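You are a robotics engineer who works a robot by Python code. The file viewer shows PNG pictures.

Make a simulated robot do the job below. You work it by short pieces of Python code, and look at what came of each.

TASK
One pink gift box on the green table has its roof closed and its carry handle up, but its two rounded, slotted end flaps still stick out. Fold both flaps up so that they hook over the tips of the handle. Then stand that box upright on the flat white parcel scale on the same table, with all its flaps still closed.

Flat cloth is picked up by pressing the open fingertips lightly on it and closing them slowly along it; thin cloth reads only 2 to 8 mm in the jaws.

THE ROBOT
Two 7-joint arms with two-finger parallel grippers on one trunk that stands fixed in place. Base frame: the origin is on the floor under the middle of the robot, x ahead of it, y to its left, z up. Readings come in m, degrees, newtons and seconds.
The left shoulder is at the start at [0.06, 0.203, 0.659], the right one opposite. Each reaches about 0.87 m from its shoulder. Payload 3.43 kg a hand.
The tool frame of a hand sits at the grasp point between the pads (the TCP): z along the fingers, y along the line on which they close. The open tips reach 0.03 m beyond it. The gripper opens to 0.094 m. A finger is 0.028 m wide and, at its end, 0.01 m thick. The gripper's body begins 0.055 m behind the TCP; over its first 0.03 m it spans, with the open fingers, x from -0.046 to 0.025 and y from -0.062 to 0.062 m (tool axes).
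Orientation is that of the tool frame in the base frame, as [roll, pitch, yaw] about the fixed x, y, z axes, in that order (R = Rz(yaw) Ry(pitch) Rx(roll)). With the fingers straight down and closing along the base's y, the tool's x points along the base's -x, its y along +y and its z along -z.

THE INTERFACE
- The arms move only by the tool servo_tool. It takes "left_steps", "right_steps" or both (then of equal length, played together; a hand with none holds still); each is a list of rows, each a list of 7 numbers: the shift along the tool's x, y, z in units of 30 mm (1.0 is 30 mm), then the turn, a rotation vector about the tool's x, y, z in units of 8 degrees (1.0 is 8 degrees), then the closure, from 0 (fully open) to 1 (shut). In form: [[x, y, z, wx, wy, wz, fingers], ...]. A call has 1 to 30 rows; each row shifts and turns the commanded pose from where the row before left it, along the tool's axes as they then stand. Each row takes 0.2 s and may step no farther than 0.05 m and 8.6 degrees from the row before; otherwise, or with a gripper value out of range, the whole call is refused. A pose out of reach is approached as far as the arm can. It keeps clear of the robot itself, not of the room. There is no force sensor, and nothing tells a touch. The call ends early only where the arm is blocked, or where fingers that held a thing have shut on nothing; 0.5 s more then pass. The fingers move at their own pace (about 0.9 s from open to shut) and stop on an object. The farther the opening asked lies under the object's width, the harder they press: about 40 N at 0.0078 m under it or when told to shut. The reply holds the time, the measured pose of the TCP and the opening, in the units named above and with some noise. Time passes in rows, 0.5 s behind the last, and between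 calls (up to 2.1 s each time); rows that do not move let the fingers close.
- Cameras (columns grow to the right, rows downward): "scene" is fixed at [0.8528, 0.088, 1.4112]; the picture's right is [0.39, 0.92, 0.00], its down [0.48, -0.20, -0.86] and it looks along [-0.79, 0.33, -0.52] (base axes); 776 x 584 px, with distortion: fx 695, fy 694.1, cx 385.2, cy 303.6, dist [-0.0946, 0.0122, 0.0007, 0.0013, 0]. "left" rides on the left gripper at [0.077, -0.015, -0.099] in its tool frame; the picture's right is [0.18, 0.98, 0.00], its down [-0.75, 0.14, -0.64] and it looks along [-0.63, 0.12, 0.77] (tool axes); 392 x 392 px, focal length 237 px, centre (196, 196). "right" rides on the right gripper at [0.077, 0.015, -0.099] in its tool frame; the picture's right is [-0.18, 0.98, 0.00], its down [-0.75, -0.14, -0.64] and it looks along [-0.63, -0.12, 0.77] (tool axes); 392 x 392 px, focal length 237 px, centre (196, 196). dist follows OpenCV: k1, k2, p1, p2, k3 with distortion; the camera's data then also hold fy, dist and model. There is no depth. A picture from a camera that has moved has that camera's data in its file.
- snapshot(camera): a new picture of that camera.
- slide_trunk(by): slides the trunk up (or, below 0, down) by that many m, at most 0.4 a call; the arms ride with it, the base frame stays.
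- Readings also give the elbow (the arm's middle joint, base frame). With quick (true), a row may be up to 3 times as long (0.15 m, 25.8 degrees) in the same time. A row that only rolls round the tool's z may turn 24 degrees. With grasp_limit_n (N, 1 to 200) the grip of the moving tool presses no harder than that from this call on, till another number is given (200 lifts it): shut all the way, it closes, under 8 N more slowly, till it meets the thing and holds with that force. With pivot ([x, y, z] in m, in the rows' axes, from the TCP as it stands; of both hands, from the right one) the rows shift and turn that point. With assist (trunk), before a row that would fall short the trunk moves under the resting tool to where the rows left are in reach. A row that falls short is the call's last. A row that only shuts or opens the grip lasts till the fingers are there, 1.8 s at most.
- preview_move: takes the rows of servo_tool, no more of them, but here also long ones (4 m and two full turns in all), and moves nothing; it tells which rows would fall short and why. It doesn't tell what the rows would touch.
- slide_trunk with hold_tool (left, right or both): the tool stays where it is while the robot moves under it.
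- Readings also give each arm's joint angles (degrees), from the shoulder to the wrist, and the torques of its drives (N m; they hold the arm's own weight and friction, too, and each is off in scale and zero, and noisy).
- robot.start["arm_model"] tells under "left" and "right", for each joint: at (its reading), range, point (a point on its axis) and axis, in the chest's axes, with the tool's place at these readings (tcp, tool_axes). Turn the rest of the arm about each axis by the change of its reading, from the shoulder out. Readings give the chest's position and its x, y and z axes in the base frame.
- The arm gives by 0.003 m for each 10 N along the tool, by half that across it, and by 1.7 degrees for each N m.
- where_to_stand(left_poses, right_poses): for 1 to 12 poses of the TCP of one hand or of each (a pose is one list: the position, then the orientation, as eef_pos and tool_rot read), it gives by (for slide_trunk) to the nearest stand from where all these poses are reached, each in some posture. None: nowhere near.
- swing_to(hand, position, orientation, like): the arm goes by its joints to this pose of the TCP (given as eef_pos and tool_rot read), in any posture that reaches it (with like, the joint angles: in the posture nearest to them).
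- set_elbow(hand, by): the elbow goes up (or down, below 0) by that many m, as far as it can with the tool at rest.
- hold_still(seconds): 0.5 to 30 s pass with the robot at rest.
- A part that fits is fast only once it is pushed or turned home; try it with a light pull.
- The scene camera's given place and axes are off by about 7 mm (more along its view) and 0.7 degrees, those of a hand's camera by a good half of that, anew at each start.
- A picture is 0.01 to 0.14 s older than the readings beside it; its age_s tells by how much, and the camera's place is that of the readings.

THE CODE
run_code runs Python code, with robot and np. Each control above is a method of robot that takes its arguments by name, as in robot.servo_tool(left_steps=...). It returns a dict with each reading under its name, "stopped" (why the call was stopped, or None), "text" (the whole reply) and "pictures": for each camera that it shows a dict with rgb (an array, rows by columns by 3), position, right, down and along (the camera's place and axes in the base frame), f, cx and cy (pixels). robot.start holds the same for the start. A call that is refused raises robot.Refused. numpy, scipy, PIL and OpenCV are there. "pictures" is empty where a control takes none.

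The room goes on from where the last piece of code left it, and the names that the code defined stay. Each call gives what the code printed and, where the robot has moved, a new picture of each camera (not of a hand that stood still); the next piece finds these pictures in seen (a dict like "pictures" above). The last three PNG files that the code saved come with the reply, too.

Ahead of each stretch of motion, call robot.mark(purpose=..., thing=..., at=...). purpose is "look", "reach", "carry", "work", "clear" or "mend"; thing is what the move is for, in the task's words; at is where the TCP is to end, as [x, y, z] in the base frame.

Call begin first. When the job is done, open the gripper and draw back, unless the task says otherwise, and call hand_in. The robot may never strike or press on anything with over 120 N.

Request:
begin()

```text
The code runs in /workdir/runs/start0.
t: 0.0
left_eef_pos: [0.0674, 0.4897, 0.9572]
left_tool_rot: [-179.9, 0.0, -180.0]
left_gripper_width: 0.0938
left_joint angles: [88.8, -24.5, 0.7, 71.0, -0.4, 113.5, -88.3]
left_joint torques: [-0.1, -6.08, -0.06, -5.18, 0.0, 0.02, 0.02]
left_elbow: [0.0579, 0.2135, 1.0032]
right_eef_pos: [0.3117, 0.0237, 0.9591]
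right_tool_rot: [180.0, -0.1, 180.0]
right_gripper_width: 0.0942
right_joint angles: [-73.3, 21.7, -26.1, 60.1, -4.5, 115.2, 46.1]
right_joint torques: [-2.68, -5.96, 0.2, -5.63, 0.04, 0.01, -0.05]
right_elbow: [0.1222, -0.1668, 0.995]
trunk travel left (down, up): [-0.214, 0.036]
chest position: [0.0005, 0.0012, 0.6583]
chest axes: [[1.0, -0.0002, -0.0009], [0.0002, 1.0, -0.0011], [0.0009, 0.0011, 1.0]]
at 0 s; pictures: scene, right, left
```

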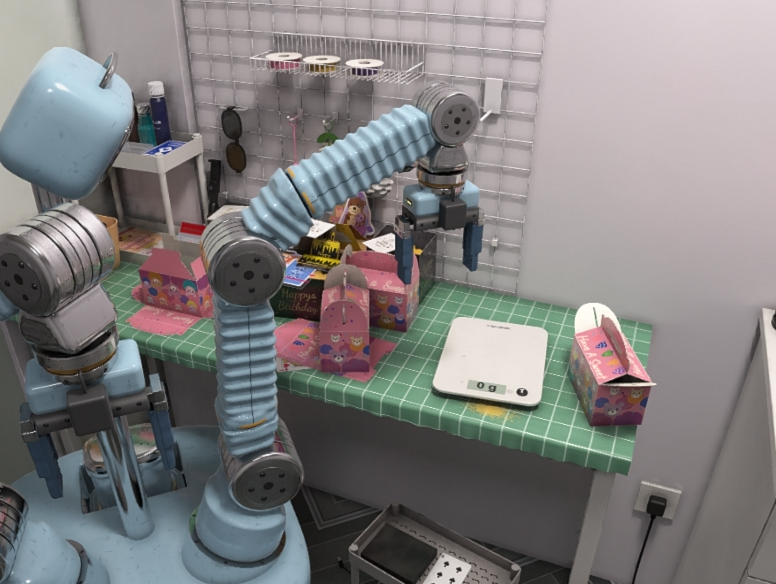

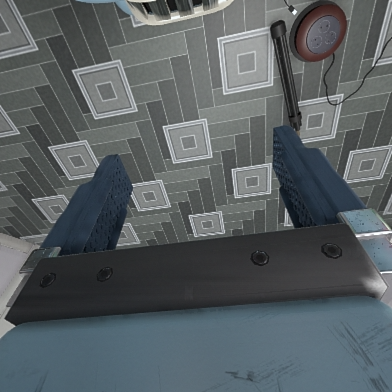

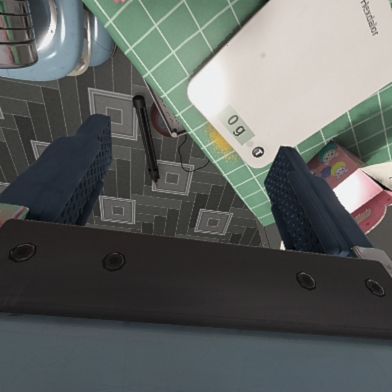

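```python
from PIL import Image
import cv2
S=robot.start
print(S.keys())
for k,p in S['pictures'].items():
    print(k,{a:(b if a!='rgb' else b.shape) for a,b in p.items()})
print(S['arm_model'])
def crop(p,box,s,name):
    im=Image.fromarray(p['rgb']).crop(box)
    im=im.resize((int(im.width*s),int(im.height*s)),Image.LANCZOS); im.save(name)
crop(S['pictures']['scene'],(540,280,690,450),6,'a.png')
crop(S['pictures']['scene'],(260,200,560,450),4,'b.png')
crop(S['pictures']['left'],(0,0,392,392),2.5,'c.png')
```

```text
dict_keys(['stopped', 'text', 't', 'left_eef_pos', 'left_tool_rot', 'left_gripper_width', 'left_joint angles', 'left_joint torques', 'left_elbow', 'right_eef_pos', 'right_tool_rot', 'right_gripper_width', 'right_joint angles', 'right_joint torques', 'right_elbow', 'trunk travel left (down, up)', 'chest position', 'chest axes', 'pictures', 'arm_model'])
scene {'position': array([0.8528, 0.088 , 1.4112]), 'right': array([0.3861, 0.9224, 0.    ]), 'down': array([ 0.4766, -0.1995, -0.8562]), 'along': array([-0.7898,  0.3306, -0.5167]), 'f': 695.0, 'cx': 385.2, 'cy': 303.6, 'fy': 694.1, 'dist': array([-0.0946,  0.0122,  0.0007,  0.0013,  0.    ]), 'model': 'radial', 'age_s': 0.078, 'rgb': (584, 776, 3)}
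right {'position': array([0.2342, 0.039 , 1.0577]), 'right': array([0.1848, 0.9828, 0.0017]), 'down': array([ 0.7539, -0.1429,  0.6413]), 'along': array([ 0.6305, -0.1173, -0.7673]), 'f': 236.6, 'cx': 196.0, 'cy': 196.0, 'age_s': 0.086, 'rgb': (392, 392, 3)}
left {'position': array([-0.0087,  0.4755,  1.0564]), 'right': array([-1.835e-01,  9.830e-01, -1.000e-04]), 'down': array([0.7538, 0.1407, 0.6419]), 'along': array([ 0.6311,  0.1176, -0.7668]), 'f': 236.6, 'cx': 196.0, 'cy': 196.0, 'age_s': 0.094, 'rgb': (392, 392, 3)}
{'left': {'at': [88.77, -24.5, 0.69, 70.98, -0.4, 113.47, -88.32], 'range': [[-129.0, 129.0], [-84.0, 118.0], [-147.0, 147.0], [2.0, 147.0], [-164.0, 164.0], [-115.0, 115.0], [-172.0, 172.0]], 'point': [[0.0595, 0.1468, -0.1508], [0.0594, 0.2021, 0.0013], [0.0584, 0.194, 0.104], [0.0572, 0.2115, 0.3463], [0.0592, 0.2899, 0.4203], [0.0649, 0.4873, 0.5063], [0.065, 0.4874, 0.4363]], 'axis': [[-0.0008, 0.3419, 0.9398], [-0.9998, 0.0202, -0.0082], [0.0098, 0.0785, -0.9969], [-0.9995, 0.0321, -0.0073], [-0.0266, -0.9164, -0.3994], [-0.9996, 0.0294, -0.0009], [-0.0009, -0.0012, 1.0]], 'slides': [False, False, False, False, False, False, False], 'tcp': [0.0651, 0.4875, 0.3013], 'tool_axes': [[-1.0, 0.0, -0.0009], [0.0, 1.0, 0.0012], [0.0009, 0.0012, -1.0]]}, 'right': {'at': [-73.27, 21.65, -26.13, 60.08, -4.48, 115.16, 46.14], 'range': [[-129.0, 129.0], [-84.0, 118.0], [-147.0, 147.0], [2.0, 147.0], [-164.0, 164.0], [-115.0, 115.0], [-172.0, 172.0]], 'point': [[0.0595, -0.1479, -0.1511], [0.0594, -0.2035, 0.0009], [0.0703, -0.2023, 0.1033], [0.1197, -0.1721, 0.3393], [0.1745, -0.1192, 0.4155], [0.3094, 0.0212, 0.5076], [0.3096, 0.0213, 0.4376]], 'axis': [[0.0008, 0.3439, -0.939], [-0.9578, 0.2704, 0.0982], [0.1053, 0.0122, 0.9944], [-0.742, 0.6667, 0.0705], [0.6264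, 0.652, 0.4273], [-0.7211, 0.6929, -0.0002], [0.0018, 0.0016, -1.0]], 'slides': [False, False, False, False, False, False, False], 'tcp': [0.3098, 0.0215, 0.3026], 'tool_axes': [[-1.0, -0.0001, -0.0018], [-0.0001, 1.0, 0.0016], [0.0018, 0.0016, -1.0]]}}
at 0 s; pictures: a.png, b.png, c.png
```

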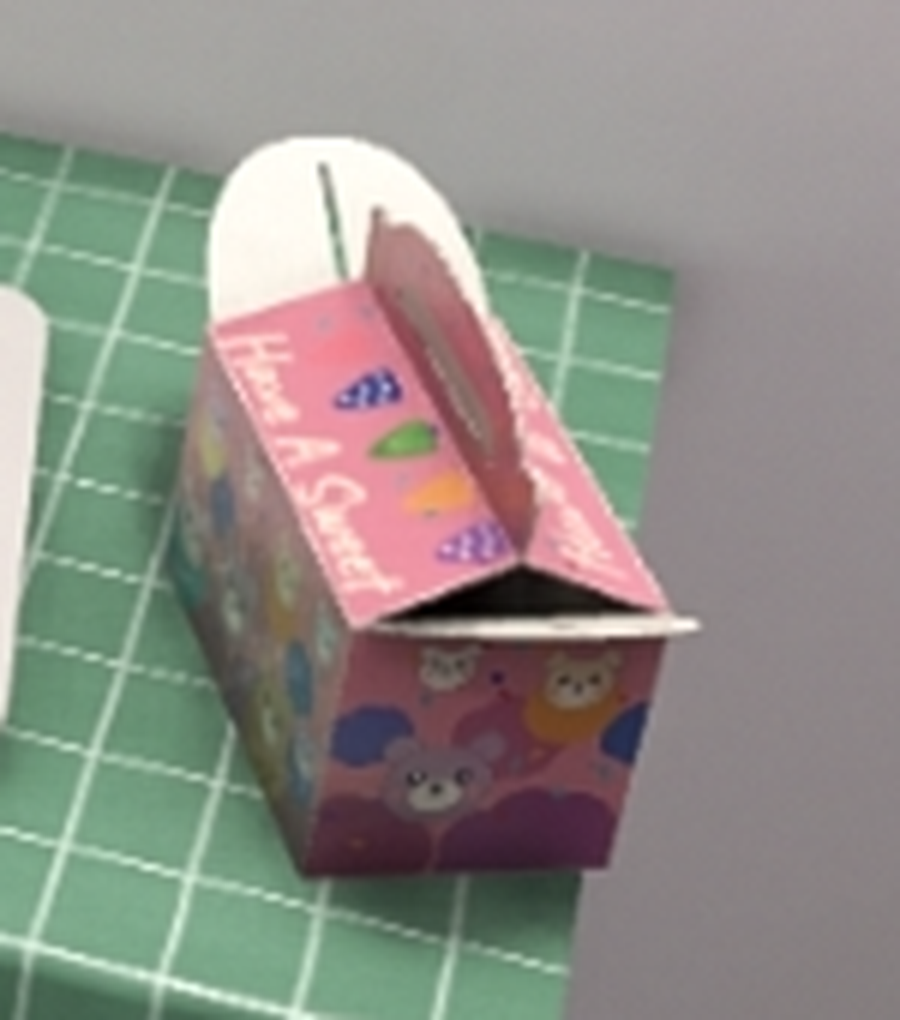

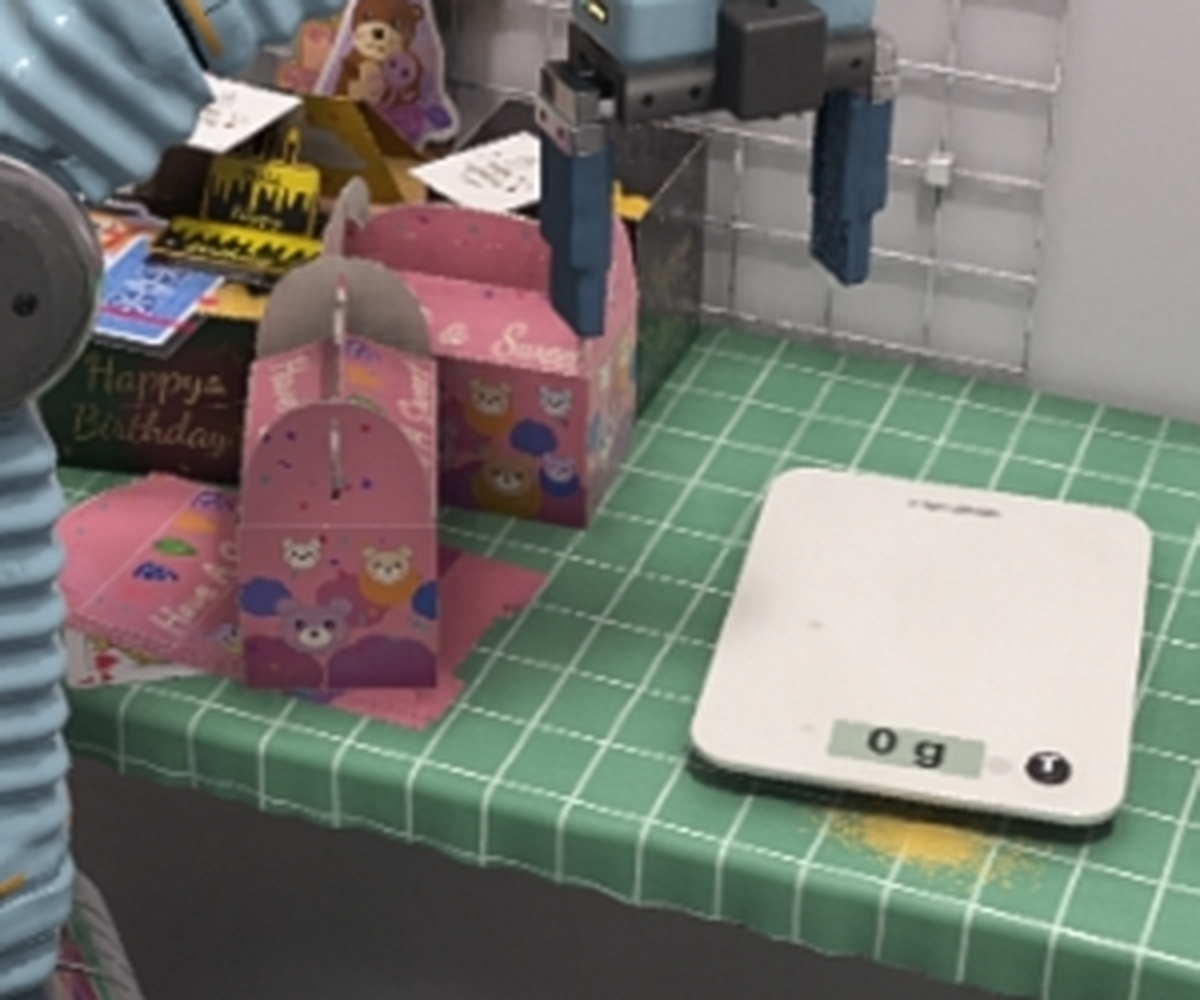

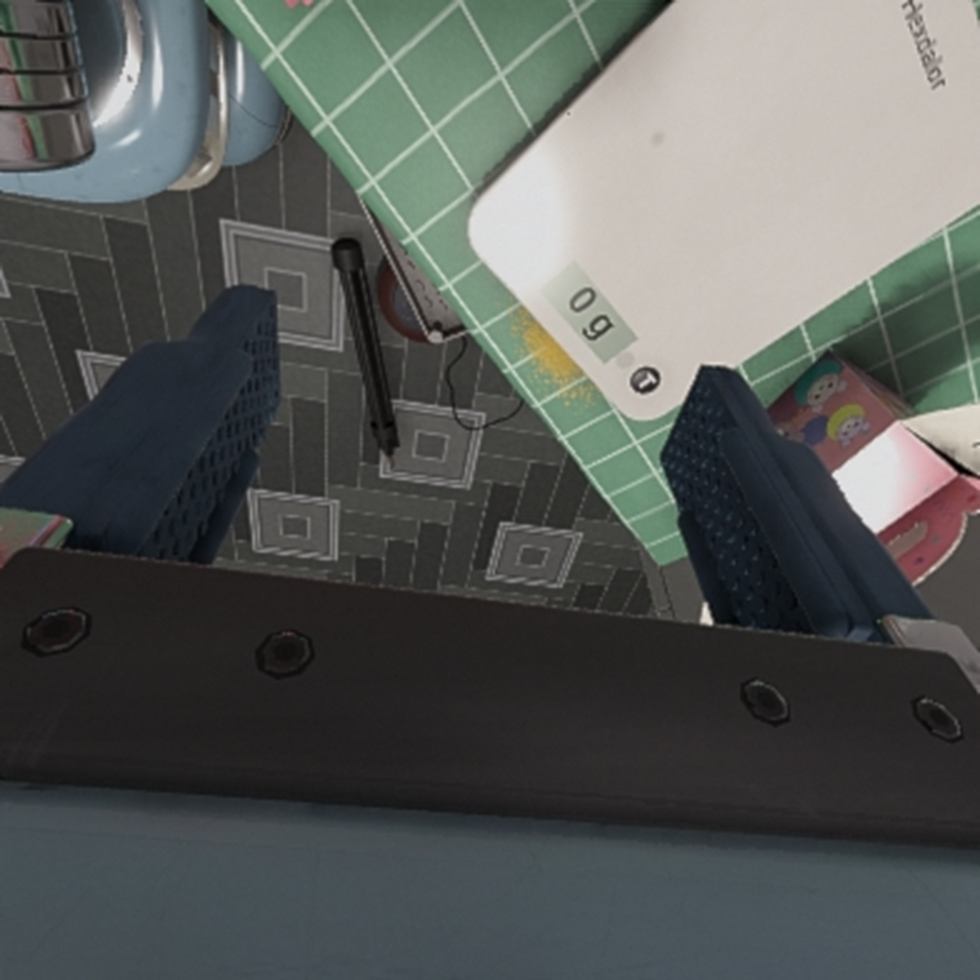

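```python
from scipy.spatial.transform import Rotation as Rot
np.set_printoptions(precision=4,suppress=True,linewidth=150)
def ray(p,u,v):
    if 'dist' in p:
        K=np.array([[p['f'],0,p['cx']],[0,p['fy'],p['cy']],[0,0,1]])
        x,y=cv2.undistortPoints(np.array([[[u,v]]],float),K,np.array(p['dist']))[0,0]
    else:
        x,y=(u-p['cx'])/p['f'],(v-p['cy'])/p['f']
    d=x*np.array(p['right'])+y*np.array(p['down'])+np.array(p['along'])
    return np.array(p['position']),d/np.linalg.norm(d)
def proj(p,X):
    X=np.atleast_2d(np.array(X,float))-p['position']
    c=np.stack([X@p['right'],X@p['down'],X@p['along']],1)
    if 'dist' in p:
        K=np.array([[p['f'],0,p['cx']],[0,p['fy'],p['cy']],[0,0,1]])
        return cv2.projectPoints(c,np.zeros(3),np.zeros(3),K,np.array(p['dist']))[0][:,0]
    return np.stack([p['cx']+p['f']*c[:,0]/c[:,2],p['cy']+p['f']*c[:,1]/c[:,2]],1)
def tri(*obs):
    A=np.zeros((3,3));b=np.zeros(3);rs=[]
    for p,u,v in obs:
        o,d=ray(p,u,v);M=np.eye(3)-np.outer(d,d);A+=M;b+=M@o;rs.append((o,M))
    X=np.linalg.solve(A,b)
    return X,[round(float(np.linalg.norm(M@(X-o))),4) for o,M in rs]
def onz(p,u,v,z):
    o,d=ray(p,u,v);return o+d*(z-o[2])/d[2]
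sc0=S['pictures']['scene'];l0=S['pictures']['left']
print('T',tri((sc0,522,391.75),(l0,258,152)))
print('stain',tri((sc0,464,356.25),(l0,262.8,54.8)))
print('box bottom FL',tri((sc0,540+168/6,280+565/6),(l0,830/2.5,352/2.5)))
print('box top FL',tri((sc0,540+213/6,280+328/6),(l0,900/2.5,421/2.5)))
print('ridge far',tri((sc0,540+365/6,280+282/6),(l0,962/2.5,476/2.5)))
print('table corner',tri((sc0,632,461),(l0,660/2.5,566/2.5)))
imgs=[robot.snapshot(camera='scene')['pictures']['scene']['rgb'].astype(float) for i in range(8)]
sca=dict(sc0);sca['rgb']=np.mean(imgs,0).astype(np.uint8)
crop(sca,(555,290,670,440),8,'a.png')
crop(sca,(305,235,430,385),8,'b.png')
crop(sca,(0,0,776,584),2,'c.png')
```

```text
T (array([0.1524, 0.606 , 0.7384]), [0.005, 0.005])
stain (array([0.0295, 0.5684, 0.7363]), [0.0064, 0.0064])
box bottom FL (array([0.1216, 0.7195, 0.7179]), [0.0033, 0.0033])
box top FL (array([0.1213, 0.7219, 0.7957]), [0.003, 0.003])
ridge far (array([0.1376, 0.758 , 0.8123]), [0.0013, 0.0013])
table corner (array([0.3276, 0.6853, 0.7171]), [0.0021, 0.0021])
at 0 s; pictures: a.png, b.png, c.png
```

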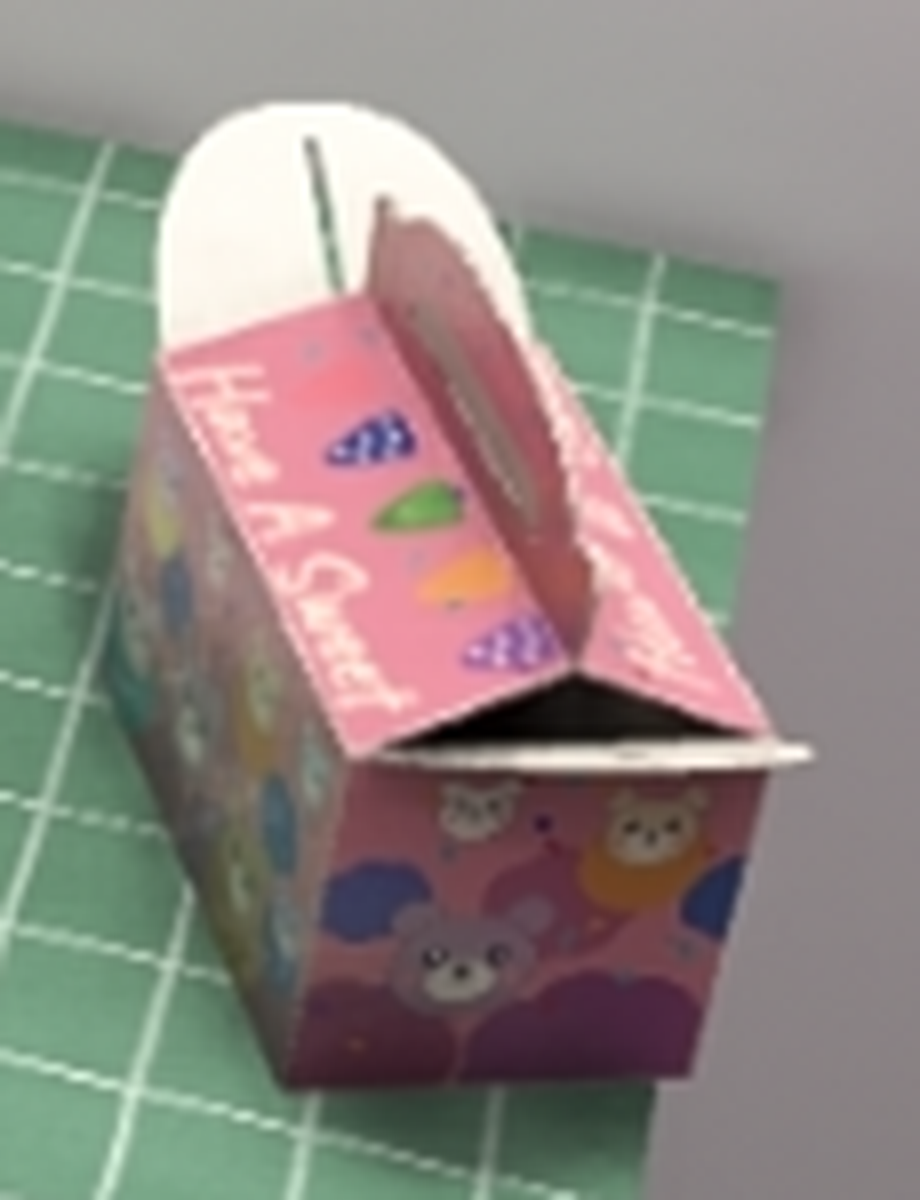

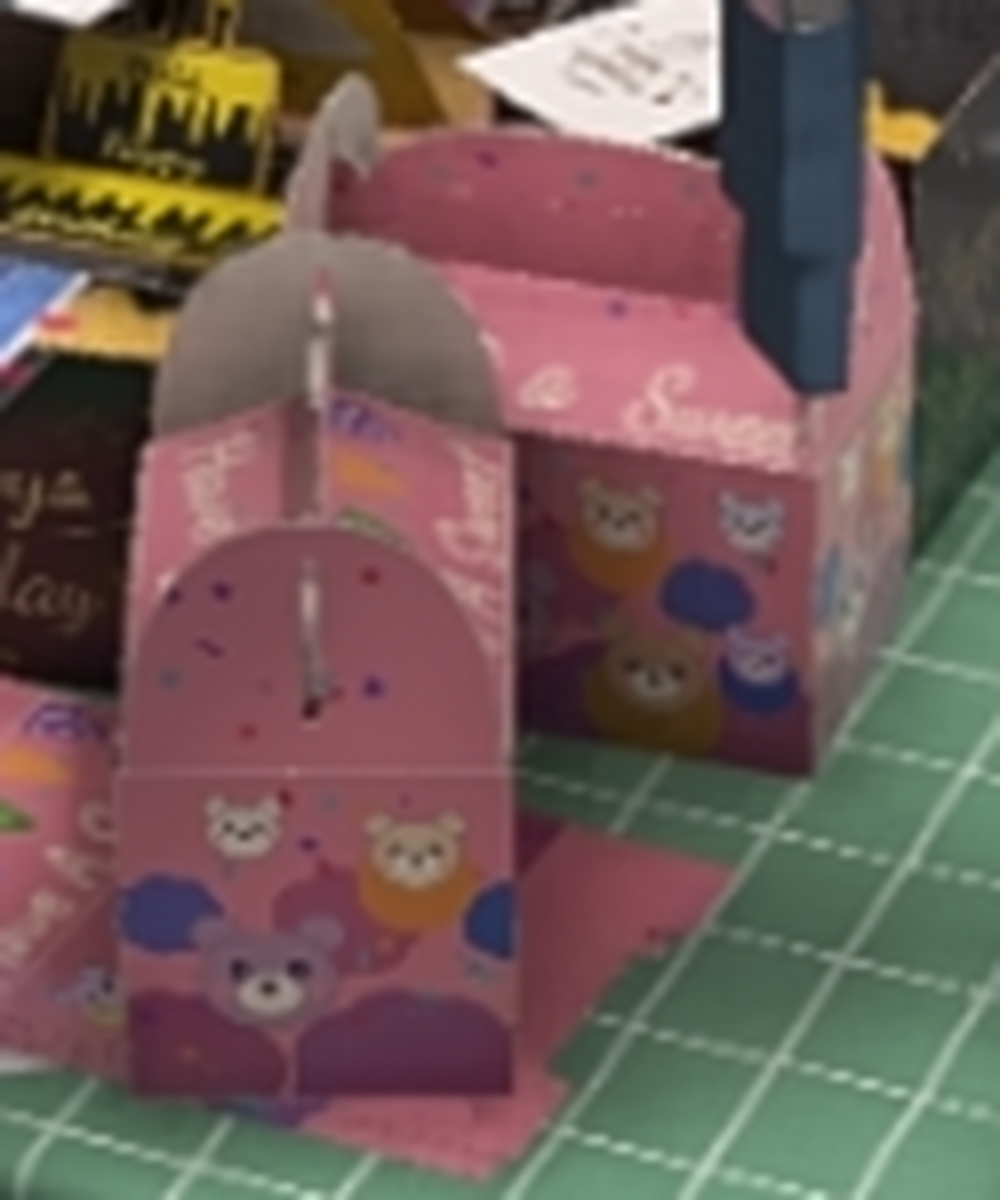

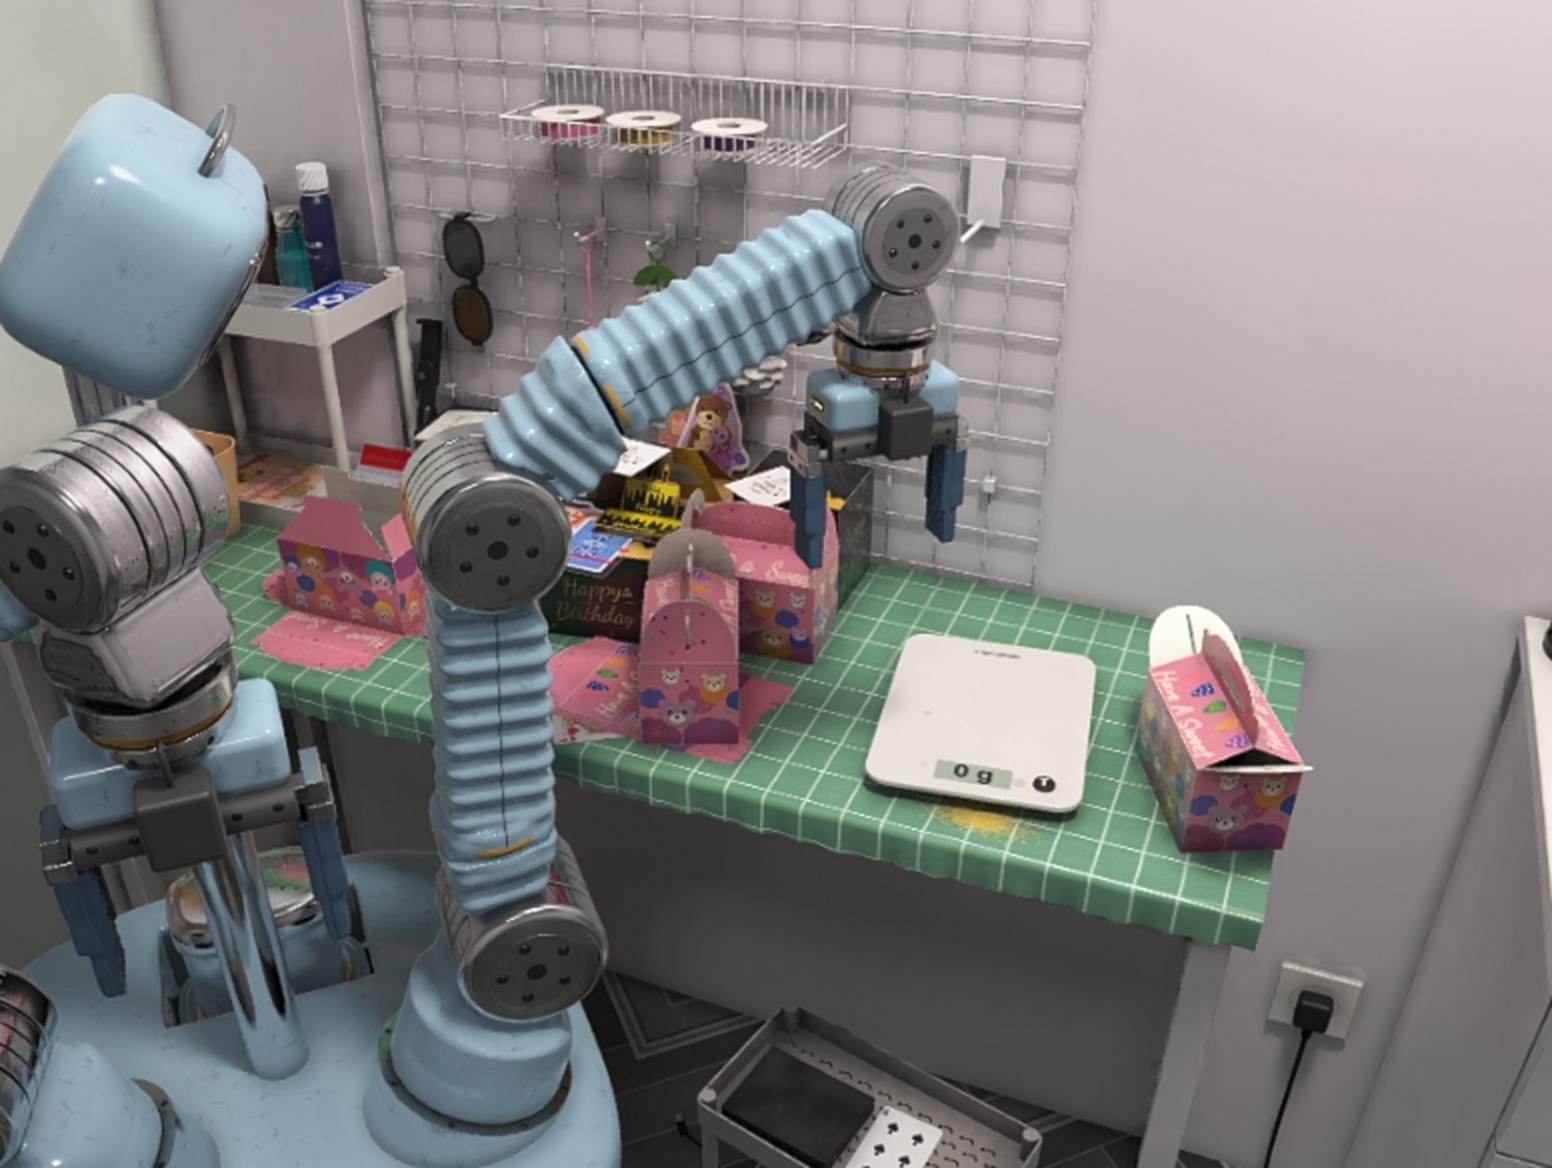

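```python
def s8(x,y): return (555+x/8,290+y/8)
zt=0.72
pts={'bFL':s8(103,672),'bNL':s8(283,1090),'bNR':s8(690,1077)}
B={k:onz(sc0,*v,zt) for k,v in pts.items()}
print(B, np.linalg.norm(B['bFL']-B['bNL']), np.linalg.norm(B['bNR']-B['bNL']))
from scipy.optimize import least_squares
def model(q):
    cx,cy,yaw,L,W,H,R,Ht,Lt,FL,a1,a2,s1,Lr=q
    ex=np.array([np.cos(yaw),np.sin(yaw),0]);ey=np.array([-np.sin(yaw),np.cos(yaw),0]);ez=np.array([0,0,1.])
    P=lambda a,b,c:np.array([cx,cy,zt])+a*ex+b*ey+c*ez
    return {'bFL':P(-L/2,-W/2,0),'bNL':P(L/2,-W/2,0),'bNR':P(L/2,W/2,0),
     'tFL':P(-L/2,-W/2,H),'tNL':P(L/2,-W/2,H),'tNR':P(L/2,W/2,H),'rF':P(-Lr/2,0,R),'rN':P(Lr/2,0,R),
     'hF':P(-Lt/2,0,Ht),'hN':P(Lt/2,0,Ht),
     'fF':P(-L/2-FL*np.sin(a1),0,H+FL*np.cos(a1)),'sF':P(-L/2-s1*np.sin(a1),0,H+s1*np.cos(a1)),
     'fN':P(L/2+FL*np.sin(a2),0,H+FL*np.cos(a2))}
obs={'bFL':s8(103,672),'bNL':s8(283,1090),'bNR':s8(690,1077),'tFL':s8(163,358),'tNL':s8(352,757),'tNR':s8(773,742),'rF':s8(366,294),'rN':s8(577,668),'hF':s8(383,197),'hN':s8(594,560),'fF':s8(302,101),'sF':s8(310,137),'fN':s8(650,760)}
def res(q):
    m=model(q);return np.concatenate([proj(sc0,m[k])[0]-obs[k] for k in obs])
r=least_squares(res,[0.2,0.75,0,0.14,0.08,0.08,0.1,0.12,0.13,0.07,0.8,0.8,0.06,0.13])
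print(r.x,np.degrees(r.x[[2,10,11]]),r.fun)
print(model(r.x))
for n,uv in {'tab far R':(1306/2,650/2),'tab near R':(632,461),'tab far L':(1040/2,590/2),'tab near L':(560/2,752/2)}.items(): print(n,onz(sc0,*uv,zt))
for n,uv in {'FL':(905/2,632/2),'FR':(1098/2,655/2),'NR':(1084/2,812/2),'NL':(862/2,775/2),'T':(522,391.75)}.items(): print(n,onz(sc0,*uv,0.738))
# gripper check
tcp=np.array(S['left_eef_pos'])
print(proj(sc0,[tcp+[0,-0.052,-0.03],tcp+[0,0.052,-0.03]]))
```

```text
{'bFL': array([0.1216, 0.7222, 0.72  ]), 'bNL': array([0.244 , 0.6765, 0.72  ]), 'bNR': array([0.2721, 0.7501, 0.72  ])} 0.13066345102900737 0.07882894484239804
[ 0.1962  0.7358 -0.3601  0.1313  0.0781  0.0789  0.0949  0.1179  0.1227  0.0519  0.9356  0.9434  0.0461  0.1248] [-20.6348  53.6058  54.0526] [-0.1279 -0.2079 -0.2853  0.0177 -0.8553 -0.1197 -0.8451 -0.5647 -0.3008 -0.063  -0.635   0.2498 -0.2299 -0.3441 -0.8692  0.0866  0.1893 -0.1621
 -0.293   0.1209  0.9882  1.1723  0.4913 -0.0759  2.659  -0.1163]
{'bFL': array([0.121 , 0.7224, 0.72  ]), 'bNL': array([0.2439, 0.6761, 0.72  ]), 'bNR': array([0.2714, 0.7492, 0.72  ]), 'tFL': array([0.121 , 0.7224, 0.7989]), 'tNL': array([0.2439, 0.6761, 0.7989]), 'tNR': array([0.2714, 0.7492, 0.7989]), 'rF': array([0.1378, 0.7578, 0.8149]), 'rN': array([0.2546, 0.7138, 0.8149]), 'hF': array([0.1388, 0.7574, 0.8379]), 'hN': array([0.2536, 0.7141, 0.8379]), 'fF': array([0.0957, 0.7736, 0.8297]), 'sF': array([0.1   , 0.772 , 0.8263]), 'fN': array([0.2969, 0.6978, 0.8294])}
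tab far R [0.0587 0.9586 0.72  ]
tab near R [0.3291 0.6856 0.72  ]
tab far L [-0.1315  0.788   0.72  ]
tab near L [-0.0576  0.2813  0.72  ]
FL [-0.0885  0.6149  0.738 ]
FR [0.0124 0.756  0.738 ]
NR [0.1924 0.6216 0.738 ]
NL [0.0859 0.4866 0.738 ]
T [0.1508 0.6123 0.738 ]
[[398.8179 282.7054]
 [463.6172 269.342 ]]
at 0 s; pictures: none, as the robot has not moved
```

```python
q0=r.x.copy()
def t8(x,y): return (305+x/8,235+y/8)
obs2={'bNL':t8(133,1095),'bNR':t8(513,1093),'tNL':t8(122,772),'tNR':t8(517,772),'tFL':t8(143,443),'fN':t8(315,524),'fF':t8(328,230),'rF':t8(322,392)}
def res2(p):
    q=q0.copy();q[[0,1,2,3,4,5,9,10]]=p;q[11]=q[10];q[13]=q[3]-0.006
    m=model(q);return np.concatenate([proj(sc0,m[k])[0]-obs2[k] for k in obs2])
r2=least_squares(res2,[-0.05,0.42,-0.3,0.13,0.08,0.08,0.057,-0.2]);print(r2.x,np.degrees(r2.x[[2,7]]),r2.fun)
up=np.array([0,0,1.])
def frame(yaw): return np.array([np.cos(yaw),np.sin(yaw),0]),np.array([-np.sin(yaw),np.cos(yaw),0])
ex,ey=frame(q0[2]);C=np.array([0.195,0.731,zt])
def Rside(t):
    t=np.radians(t);z=np.sin(t)*ey-np.cos(t)*up;y=-ex;x=np.cross(y,z);return np.stack([x,y,z],1)
def eul(R): return Rot.from_matrix(R).as_euler('xyz',degrees=True)
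def mat(e): return Rot.from_euler('xyz',e,degrees=True).as_matrix()
def Bp(a,b,c): return C+a*ex+b*ey+c*up
for t in (20,30,45,60):
    R=Rside(t)
    ps=[list(Bp(a,-0.005,h)-0.03*R[:,2])+list(eul(R)) for a,h in [(0.13,0.09),(0.06,0.11),(0,0.17),(-0.13,0.17),(-0.13,0.09)]]
    print(t,robot.where_to_stand(left_poses=ps)['text'])
```

```text
[-0.0883  0.4094 -0.3664  0.1317  0.0792  0.0803  0.0551 -0.0797] [-20.9924  -4.5678] [ 0.5281  0.3265  0.8464 -0.2256 -0.5047  0.3087 -0.2406 -0.4885  0.6551  0.1919 -0.8164  0.0255 -0.897   0.0336  0.5432 -0.1811]
20 by: None
30 by: None
45 by: 0.0
60 by: 0.0
at 0 s; pictures: scene
```

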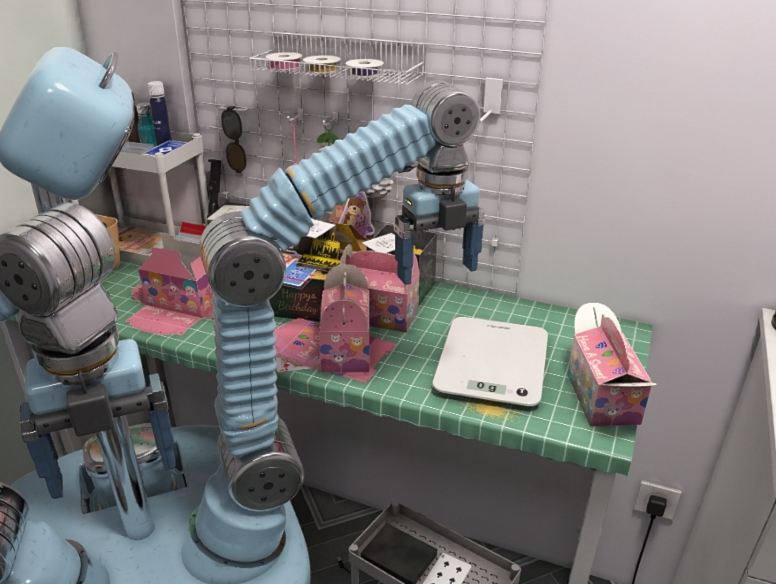

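```python
from scipy.spatial.transform import Slerp
cur={'p':np.array(S['left_eef_pos']),'R':mat(S['left_tool_rot']),'g':0.0}
def rows_for(wps,step=0.02,ang=6.0,start=None):
    st=start or cur
    p,R,g=st['p'].copy(),st['R'].copy(),st['g'];rows=[]
    for w in wps:
        p1,R1,g1=w[:3];s=w[3] if len(w)>3 else step
        rv=Rot.from_matrix(R.T@R1).as_rotvec()
        n=int(max(1,np.ceil(np.linalg.norm(p1-p)/s-1e-6),np.ceil(np.degrees(np.linalg.norm(rv))/ang)))
        d=(p1-p)/n
        for i in range(n):
            rows.append([float(v) for v in list(R.T@d/0.03)+list(np.degrees(rv/n)/8)+[min(1,max(0,g+(g1-g)*(i+1)/n))]])
            R=R@Rot.from_rotvec(rv/n).as_matrix()
        p,g=np.array(p1),g1
    return rows
def inbox(p): d=np.array(p)-C;return np.array([d@ex,d@ey,d[2]])
def go(wps,step=0.02,ang=6.0,**kw):
    global last
    rows=rows_for(wps,step,ang)
    last=robot.servo_tool(left_steps=rows,**kw)
    cur.update(p=np.array(last['left_eef_pos']),R=mat(last['left_tool_rot']),g=rows[-1][6])
    print(len(rows),'rows; stopped',last['stopped'],'pos',cur['p'],'err',cur['p']-wps[-1][0],'rot',last['left_tool_rot'],'w',last['left_gripper_width'],'\n q',last['left_joint angles'],'tq',last['left_joint torques'],'tip(box)',inbox(cur['p']+0.03*cur['R'][:,2]))
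    return last
R45=Rside(45)
w1=Bp(0.055,-0.135,0.16)
print(robot.preview_move(left_steps=rows_for([(w1,R45,0),(Bp(0.135,-0.03,0.12),R45,1)]))['text'])
robot.mark(purpose='reach',thing='near end flap of the pink gift box',at=list(map(float,w1)))
o=go([(w1,R45,0.0)])
l1=o['pictures']['left'];s1=o['pictures']['scene']
crop(l1,(0,0,392,300),3.5,'a.png')
```

```text
every row is in reach
14 rows; stopped None pos [0.1978 0.5827 0.8825] err [-0.0011 -0.0026  0.0025] rot [-180.0, 45.1, -110.7] w 0.0938 
 q [108.9, -40.1, 19.0, 107.2, 31.8, 49.0, -27.3] tq [-1.22, -2.03, -2.29, -6.76, 0.26, -0.62, 0.05] tip(box) [ 0.0549 -0.1165  0.1413]
Traceback (most recent call last):
  File "code5", line 30, in <module>
    l1=o['pictures']['left'];s1=o['pictures']['scene']
       ~~~~~~~~~~~~~^^^^^^^^
KeyError: 'left'
at 4 s; pictures: scene, left
```

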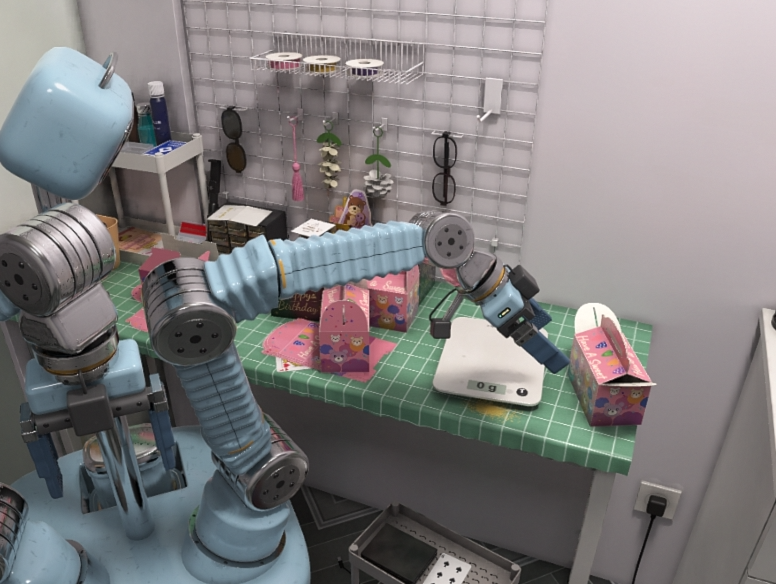

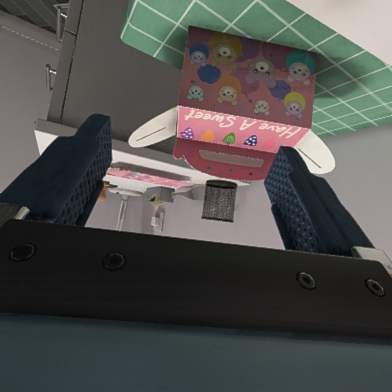

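```python
def snap(c,n=4):
    ps=[robot.snapshot(camera=c)['pictures'][c] for i in range(n)]
    p=dict(ps[-1]);p['rgb']=np.mean([x['rgb'].astype(float) for x in ps],0).astype(np.uint8)
    p['position']=np.mean([x['position'] for x in ps],0);return p
l1=snap('left');s1=snap('scene')
print(l1['position'],seen['left']['position'])
print(robot.snapshot(camera='left')['text'])
crop(l1,(115,10,345,200),5,'a.png')
crop(s1,(480,270,670,440),6,'b.png')
```

```text
[0.1681 0.4607 0.8987] [0.1681 0.4607 0.8987]
taken
at 4 s; pictures: a.png, b.png
```

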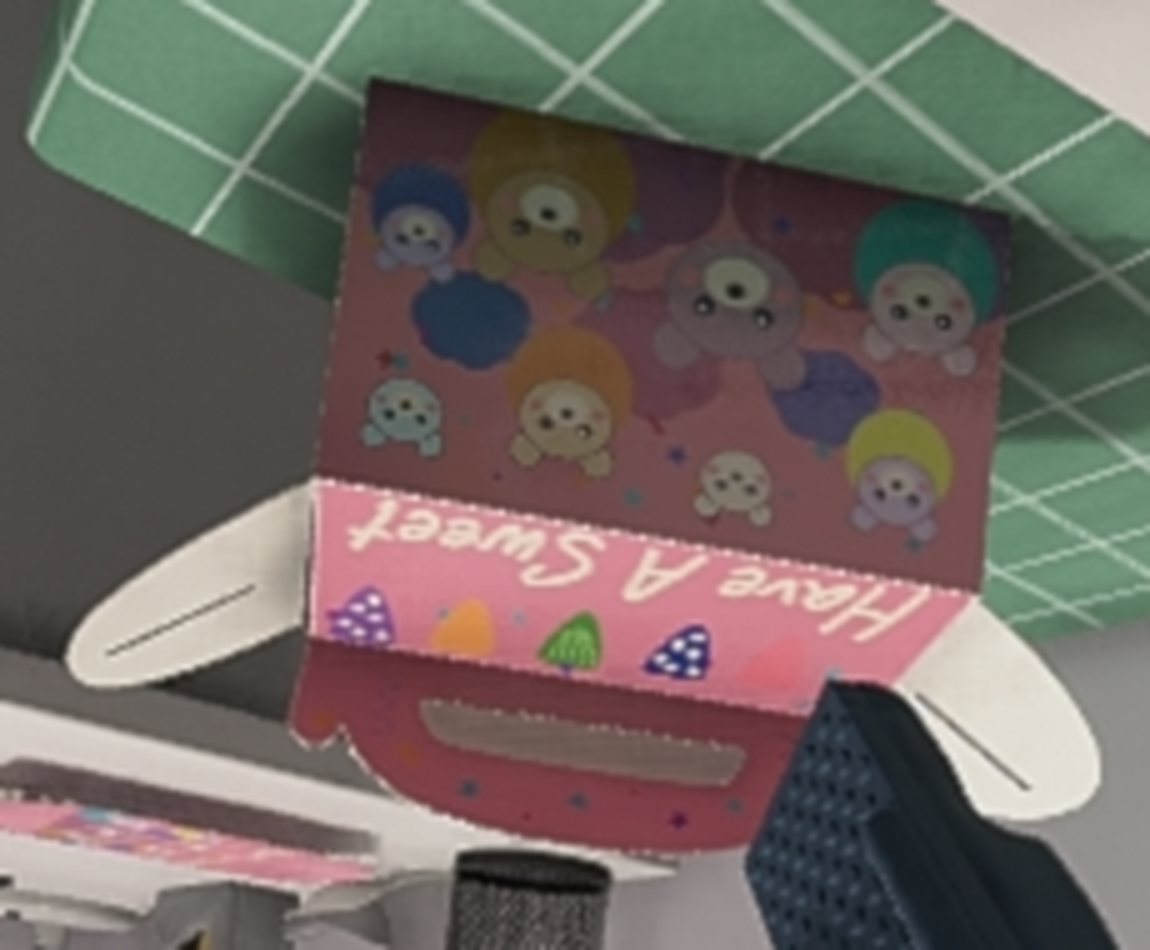

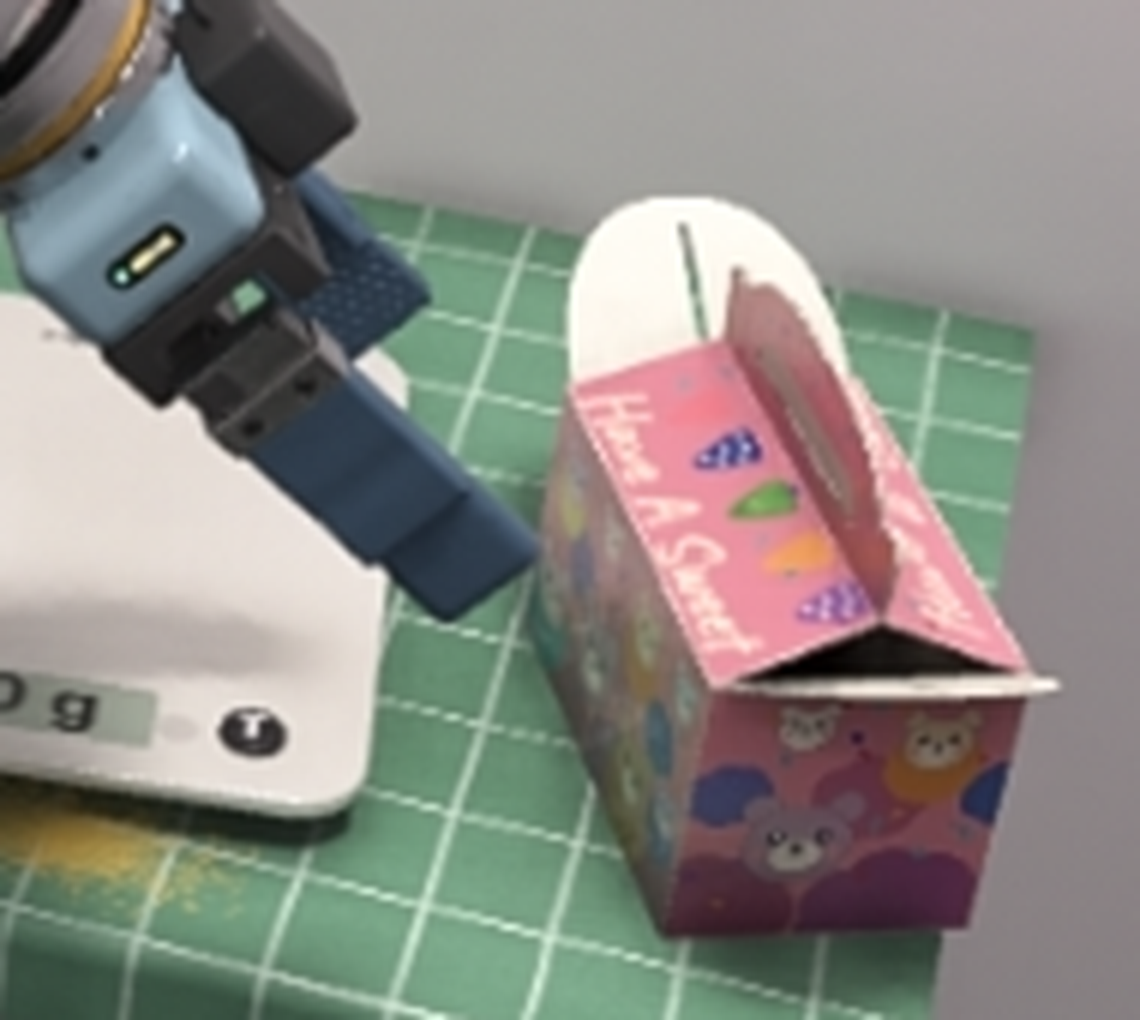

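```python
def adj(p,e):
    M=np.stack([p['right'],p['down'],p['along']],1);q=dict(p)
    q['position']=p['position']+M@e[:3];M=M@Rot.from_rotvec(e[3:]).as_matrix()
    q['right'],q['down'],q['along']=M.T;return q
def l5(x,y): return (115+x/5,10+y/5)
def s6(x,y): return (480+x/6,270+y/6)
names='cx cy z yaw L W H R Ht Lt FL aF aN s1 s0 Lr'.split()
def model2(q):
    cx,cy,z,yaw,L,W,H,R,Ht,Lt,FL,a1,a2,s1,s0,Lr=q
    e1,e2=frame(yaw);P=lambda a,b,c:np.array([cx,cy,z])+a*e1+b*e2+c*up
    F=lambda s:P(-L/2-s*np.sin(a1),0,H+s*np.cos(a1));N=lambda s:P(L/2+s*np.sin(a2),0,H+s*np.cos(a2))
    return {'bFL':P(-L/2,-W/2,0),'bNL':P(L/2,-W/2,0),'bNR':P(L/2,W/2,0),'bFR':P(-L/2,W/2,0),'tFR':P(-L/2,W/2,H),
     'tFL':P(-L/2,-W/2,H),'tNL':P(L/2,-W/2,H),'tNR':P(L/2,W/2,H),'rF':P(-Lr/2,0,R),'rN':P(Lr/2,0,R),
     'hF':P(-Lt/2,0,Ht),'hN':P(Lt/2,0,Ht),'fF':F(FL),'sF':F(s1),'s0F':F(s0),'sN':N(s1),'s0N':N(s0),'fN':N(FL)}
osc={k:v for k,v in obs.items() if k!='fN'};osc['sN']=s8(648,752)
ol1={'bNL':l5(371,77),'bFL':l5(1012,214),'tNL':l5(313,479),'tFL':l5(979,594),'rN':l5(308,636),'hN':l5(312,747),'sN':l5(107,655),'s0N':l5(255,587),'sF':l5(1030,789),'s0F':l5(917,694)}
ol0={'bFL':(830/2.5,352/2.5),'tFL':(900/2.5,421/2.5),'rF':(962/2.5,476/2.5)}
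p1,R1=cur['p'].copy(),cur['R'].copy();p0,R0=np.array(S['left_eef_pos']),mat(S['left_tool_rot'])
print('cam in tool',R0.T@(l0['position']-p0),R1.T@(l1['position']-p1))
def resall(x):
    m=model2(x[:16]);es,el=x[16:22],x[22:28];T,St=x[28:31],x[31:34]
    a,b0,b1=adj(sc0,es),adj(l0,el),adj(l1,el);out=[]
    for cam,ob in ((a,osc),(b1,ol1),(b0,ol0)):
        out+=[proj(cam,m[k])[0]-ob[k] for k in ob]
    out+=[proj(a,T)[0]-(522,391.75),proj(b0,T)[0]-(258,152),proj(a,St)[0]-(464,356.25),proj(b0,St)[0]-(262.8,54.8)]
    for t,uv in (([0.014,-0.056,0.03],s6(447,623)),([-0.014,-0.056,0.03],s6(543,549)),([-0.014,0.047,0.03],s6(434,298))): out.append(0.6*(proj(a,p1+R1@t)[0]-uv))
    for t,uv in (([-0.014,-0.052,0.03],(305+820/8,235+393/8)),([-0.014,0.052,0.03],(260+855/4,200+283/4))): out.append(0.6*(proj(a,p0+R0@t)[0]-uv))
    for t,uv in (([0.014,-0.047,0.03],(110.5,116)),([0.014,0.047,0.03],l5(828,680)),([-0.014,0.047,0.03],l5(744,862))): out.append(0.4*(proj(b1,p1+R1@t)[0]-uv))
    out+=[0.6*es[:3]/0.006,0.6*es[3:]/0.009,0.6*el[:3]/0.003,0.6*el[3:]/0.005]
    return np.concatenate(out)
x0=np.r_[0.195,0.731,0.72,-0.36,0.131,0.078,0.079,0.095,0.118,0.123,0.054,0.93,0.93,0.046,0.014,0.125,np.zeros(12),0.15,0.606,0.738,0.03,0.568,0.738]
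ra=least_squares(resall,x0,x_scale=0.01)
print(dict(zip(names,ra.x[:16].round(4))));print(ra.x[16:22],ra.x[22:28],ra.x[28:]);print(ra.fun.round(1))
qb=ra.x[:16].copy();ES,EL=ra.x[16:22].copy(),ra.x[22:28].copy()
C=qb[:3].copy();ex,ey=frame(qb[3])
def onmid(cam,u,v,b=0):
    o,d=ray(cam,u,v);return inbox(o+d*(((C+b*ey)-o)@ey)/(d@ey))
for uv in [(308,636),(290,722),(312,747),(342,733),(365,770),(420,808),(600,850),(422,703),(435,738),(745,750),(730,783)]: print(uv,onmid(adj(l1,EL),*l5(*uv)))
```

```text
cam in tool [ 0.0761 -0.0144 -0.0992] [ 0.0765 -0.0153 -0.0997]
{'cx': np.float64(0.1978), 'cy': np.float64(0.7238), 'z': np.float64(0.7212), 'yaw': np.float64(-0.3561), 'L': np.float64(0.1291), 'W': np.float64(0.0777), 'H': np.float64(0.0787), 'R': np.float64(0.0948), 'Ht': np.float64(0.1179), 'Lt': np.float64(0.1178), 'FL': np.float64(0.0557), 'aF': np.float64(1.0093), 'aN': np.float64(0.9425), 's1': np.float64(0.0464), 's0': np.float64(0.0125), 'Lr': np.float64(0.1245)}
[-0.0028  0.0032  0.0019 -0.0001 -0.0049 -0.0008] [ 0.0023  0.0014  0.0109  0.0012 -0.0043  0.0055] [0.1536 0.6001 0.7401 0.0339 0.5629 0.739 ]
[ 0.2  0.2 -0.2  0.1 -0.5 -0.1 -0.6 -0.4 -0.2 -0.2 -0.3  0.   0.  -0.6 -0.5  0.1  0.9  0.2 -0.4 -1.   0.3 -0.   0.2  0.5  1.6  0.5 -0.2  0.1 -0.1
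  0.2  0.3 -0.3  0.2  0.3 -0.1 -0.1 -0.7 -0.7  0.5  0.3 -0.  -0.2  0.1  0.2  0.2 -0.2 -0.  -0.8 -0.3  0.5 -0.3  0.1 -0.2  0.1  0.2  0.1 -0.1  0.
  0.1  0.  -0.6  0.2 -0.2  0.1 -0.2  0.1  0.4  0.4 -0.   0.3  0.5  0.3 -0.  -0.4 -0.3  0.5 -0.3  0.3  0.2 -0.  -0.3 -0.1  0.5  0.3  2.2  0.1 -0.5
  0.7]
(308, 636) [ 0.0621 -0.      0.0949]
(290, 722) [ 0.0634 -0.      0.1139]
(312, 747) [0.0581 0.     0.1185]
(342, 733) [ 0.0523 -0.      0.1145]
(365, 770) [0.0464 0.     0.1217]
(420, 808) [ 0.0338 -0.      0.128 ]
(600, 850) [-0.0061  0.      0.1313]
(422, 703) [0.0362 0.     0.1054]
(435, 738) [0.0325 0.     0.1125]
(745, 750) [-0.0362  0.      0.1045]
(730, 783) [-0.0335 -0.      0.1124]
at 4 s; pictures: none, as the robot has not moved
```

```python
R45=Rside(45)
def T(a,b,h,R=None):
    R=R45 if R is None else R
    return Bp(a,b,h)-0.03*R[:,2]
HA,HH,FL=0.0646,0.0787,0.0557
def arc(sign,deg):
    t=np.radians(deg);off=0.008+0.006*max(deg,0)/54
    return T(sign*(HA+FL*np.sin(t)+0.0105),-0.005,HH+FL*np.cos(t)-off)
def mark(pu,th,p): robot.mark(purpose=pu,thing=th,at=[float(v) for v in p])
pre=T(0.128,-0.005,0.094)
wa=[(T(0.095,-0.088,0.122),R45,1.0,0.016),(T(0.125,-0.05,0.104),R45,1.0,0.016),(T(0.133,-0.022,0.096),R45,1.0,0.016),(pre,R45,1.0,0.01)]
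wb=[(arc(1,d),R45,1.0,0.006) for d in range(54,9,-4)]
print(robot.preview_move(left_steps=rows_for(wa+wb))['text'])
mark('reach','near end flap of the pink gift box',pre);go(wa)
la=snap('left',2);sa=snap('scene',2)
mark('work','near end flap of the pink gift box',wb[-1][0]);go(wb)
def show(n=3):
    global lc,scn
    lc=snap('left',n);scn=snap('scene',n)
    im=Image.fromarray(lc['rgb']).crop((0,0,392,260)).rotate(180).resize((392*3,260*3),Image.LANCZOS);im.save('a.png')
    crop(scn,(520,270,710,440),6,'b.png')
show();crop(sa,(520,270,710,440),6,'c.png')
```

```text
every row is in reach
12 rows; stopped None pos [0.308  0.6559 0.8359] err [-0.0007  0.0013 -0.0005] rot [-179.8, 45.0, -110.3] w 0.0 
 q [114.5, -23.8, 45.9, 96.7, 8.1, 36.2, 2.4] tq [-2.81, -4.78, -1.89, -6.53, -0.05, -0.85, 0.05] tip(box) [ 0.127  -0.004   0.0935]
13 rows; stopped None pos [0.2679 0.6687 0.8668] err [-0.0003 -0.001  -0.0001] rot [179.4, 45.0, -110.8] w 0.0 
 q [109.4, -22.3, 36.5, 92.5, 9.4, 41.2, -3.6] tq [-1.63, -5.98, -1.3, -6.52, 0.02, -0.84, 0.02] tip(box) [ 0.0847 -0.006   0.1244]
at 10 s; pictures: scene, left, a.png, b.png, c.png
```

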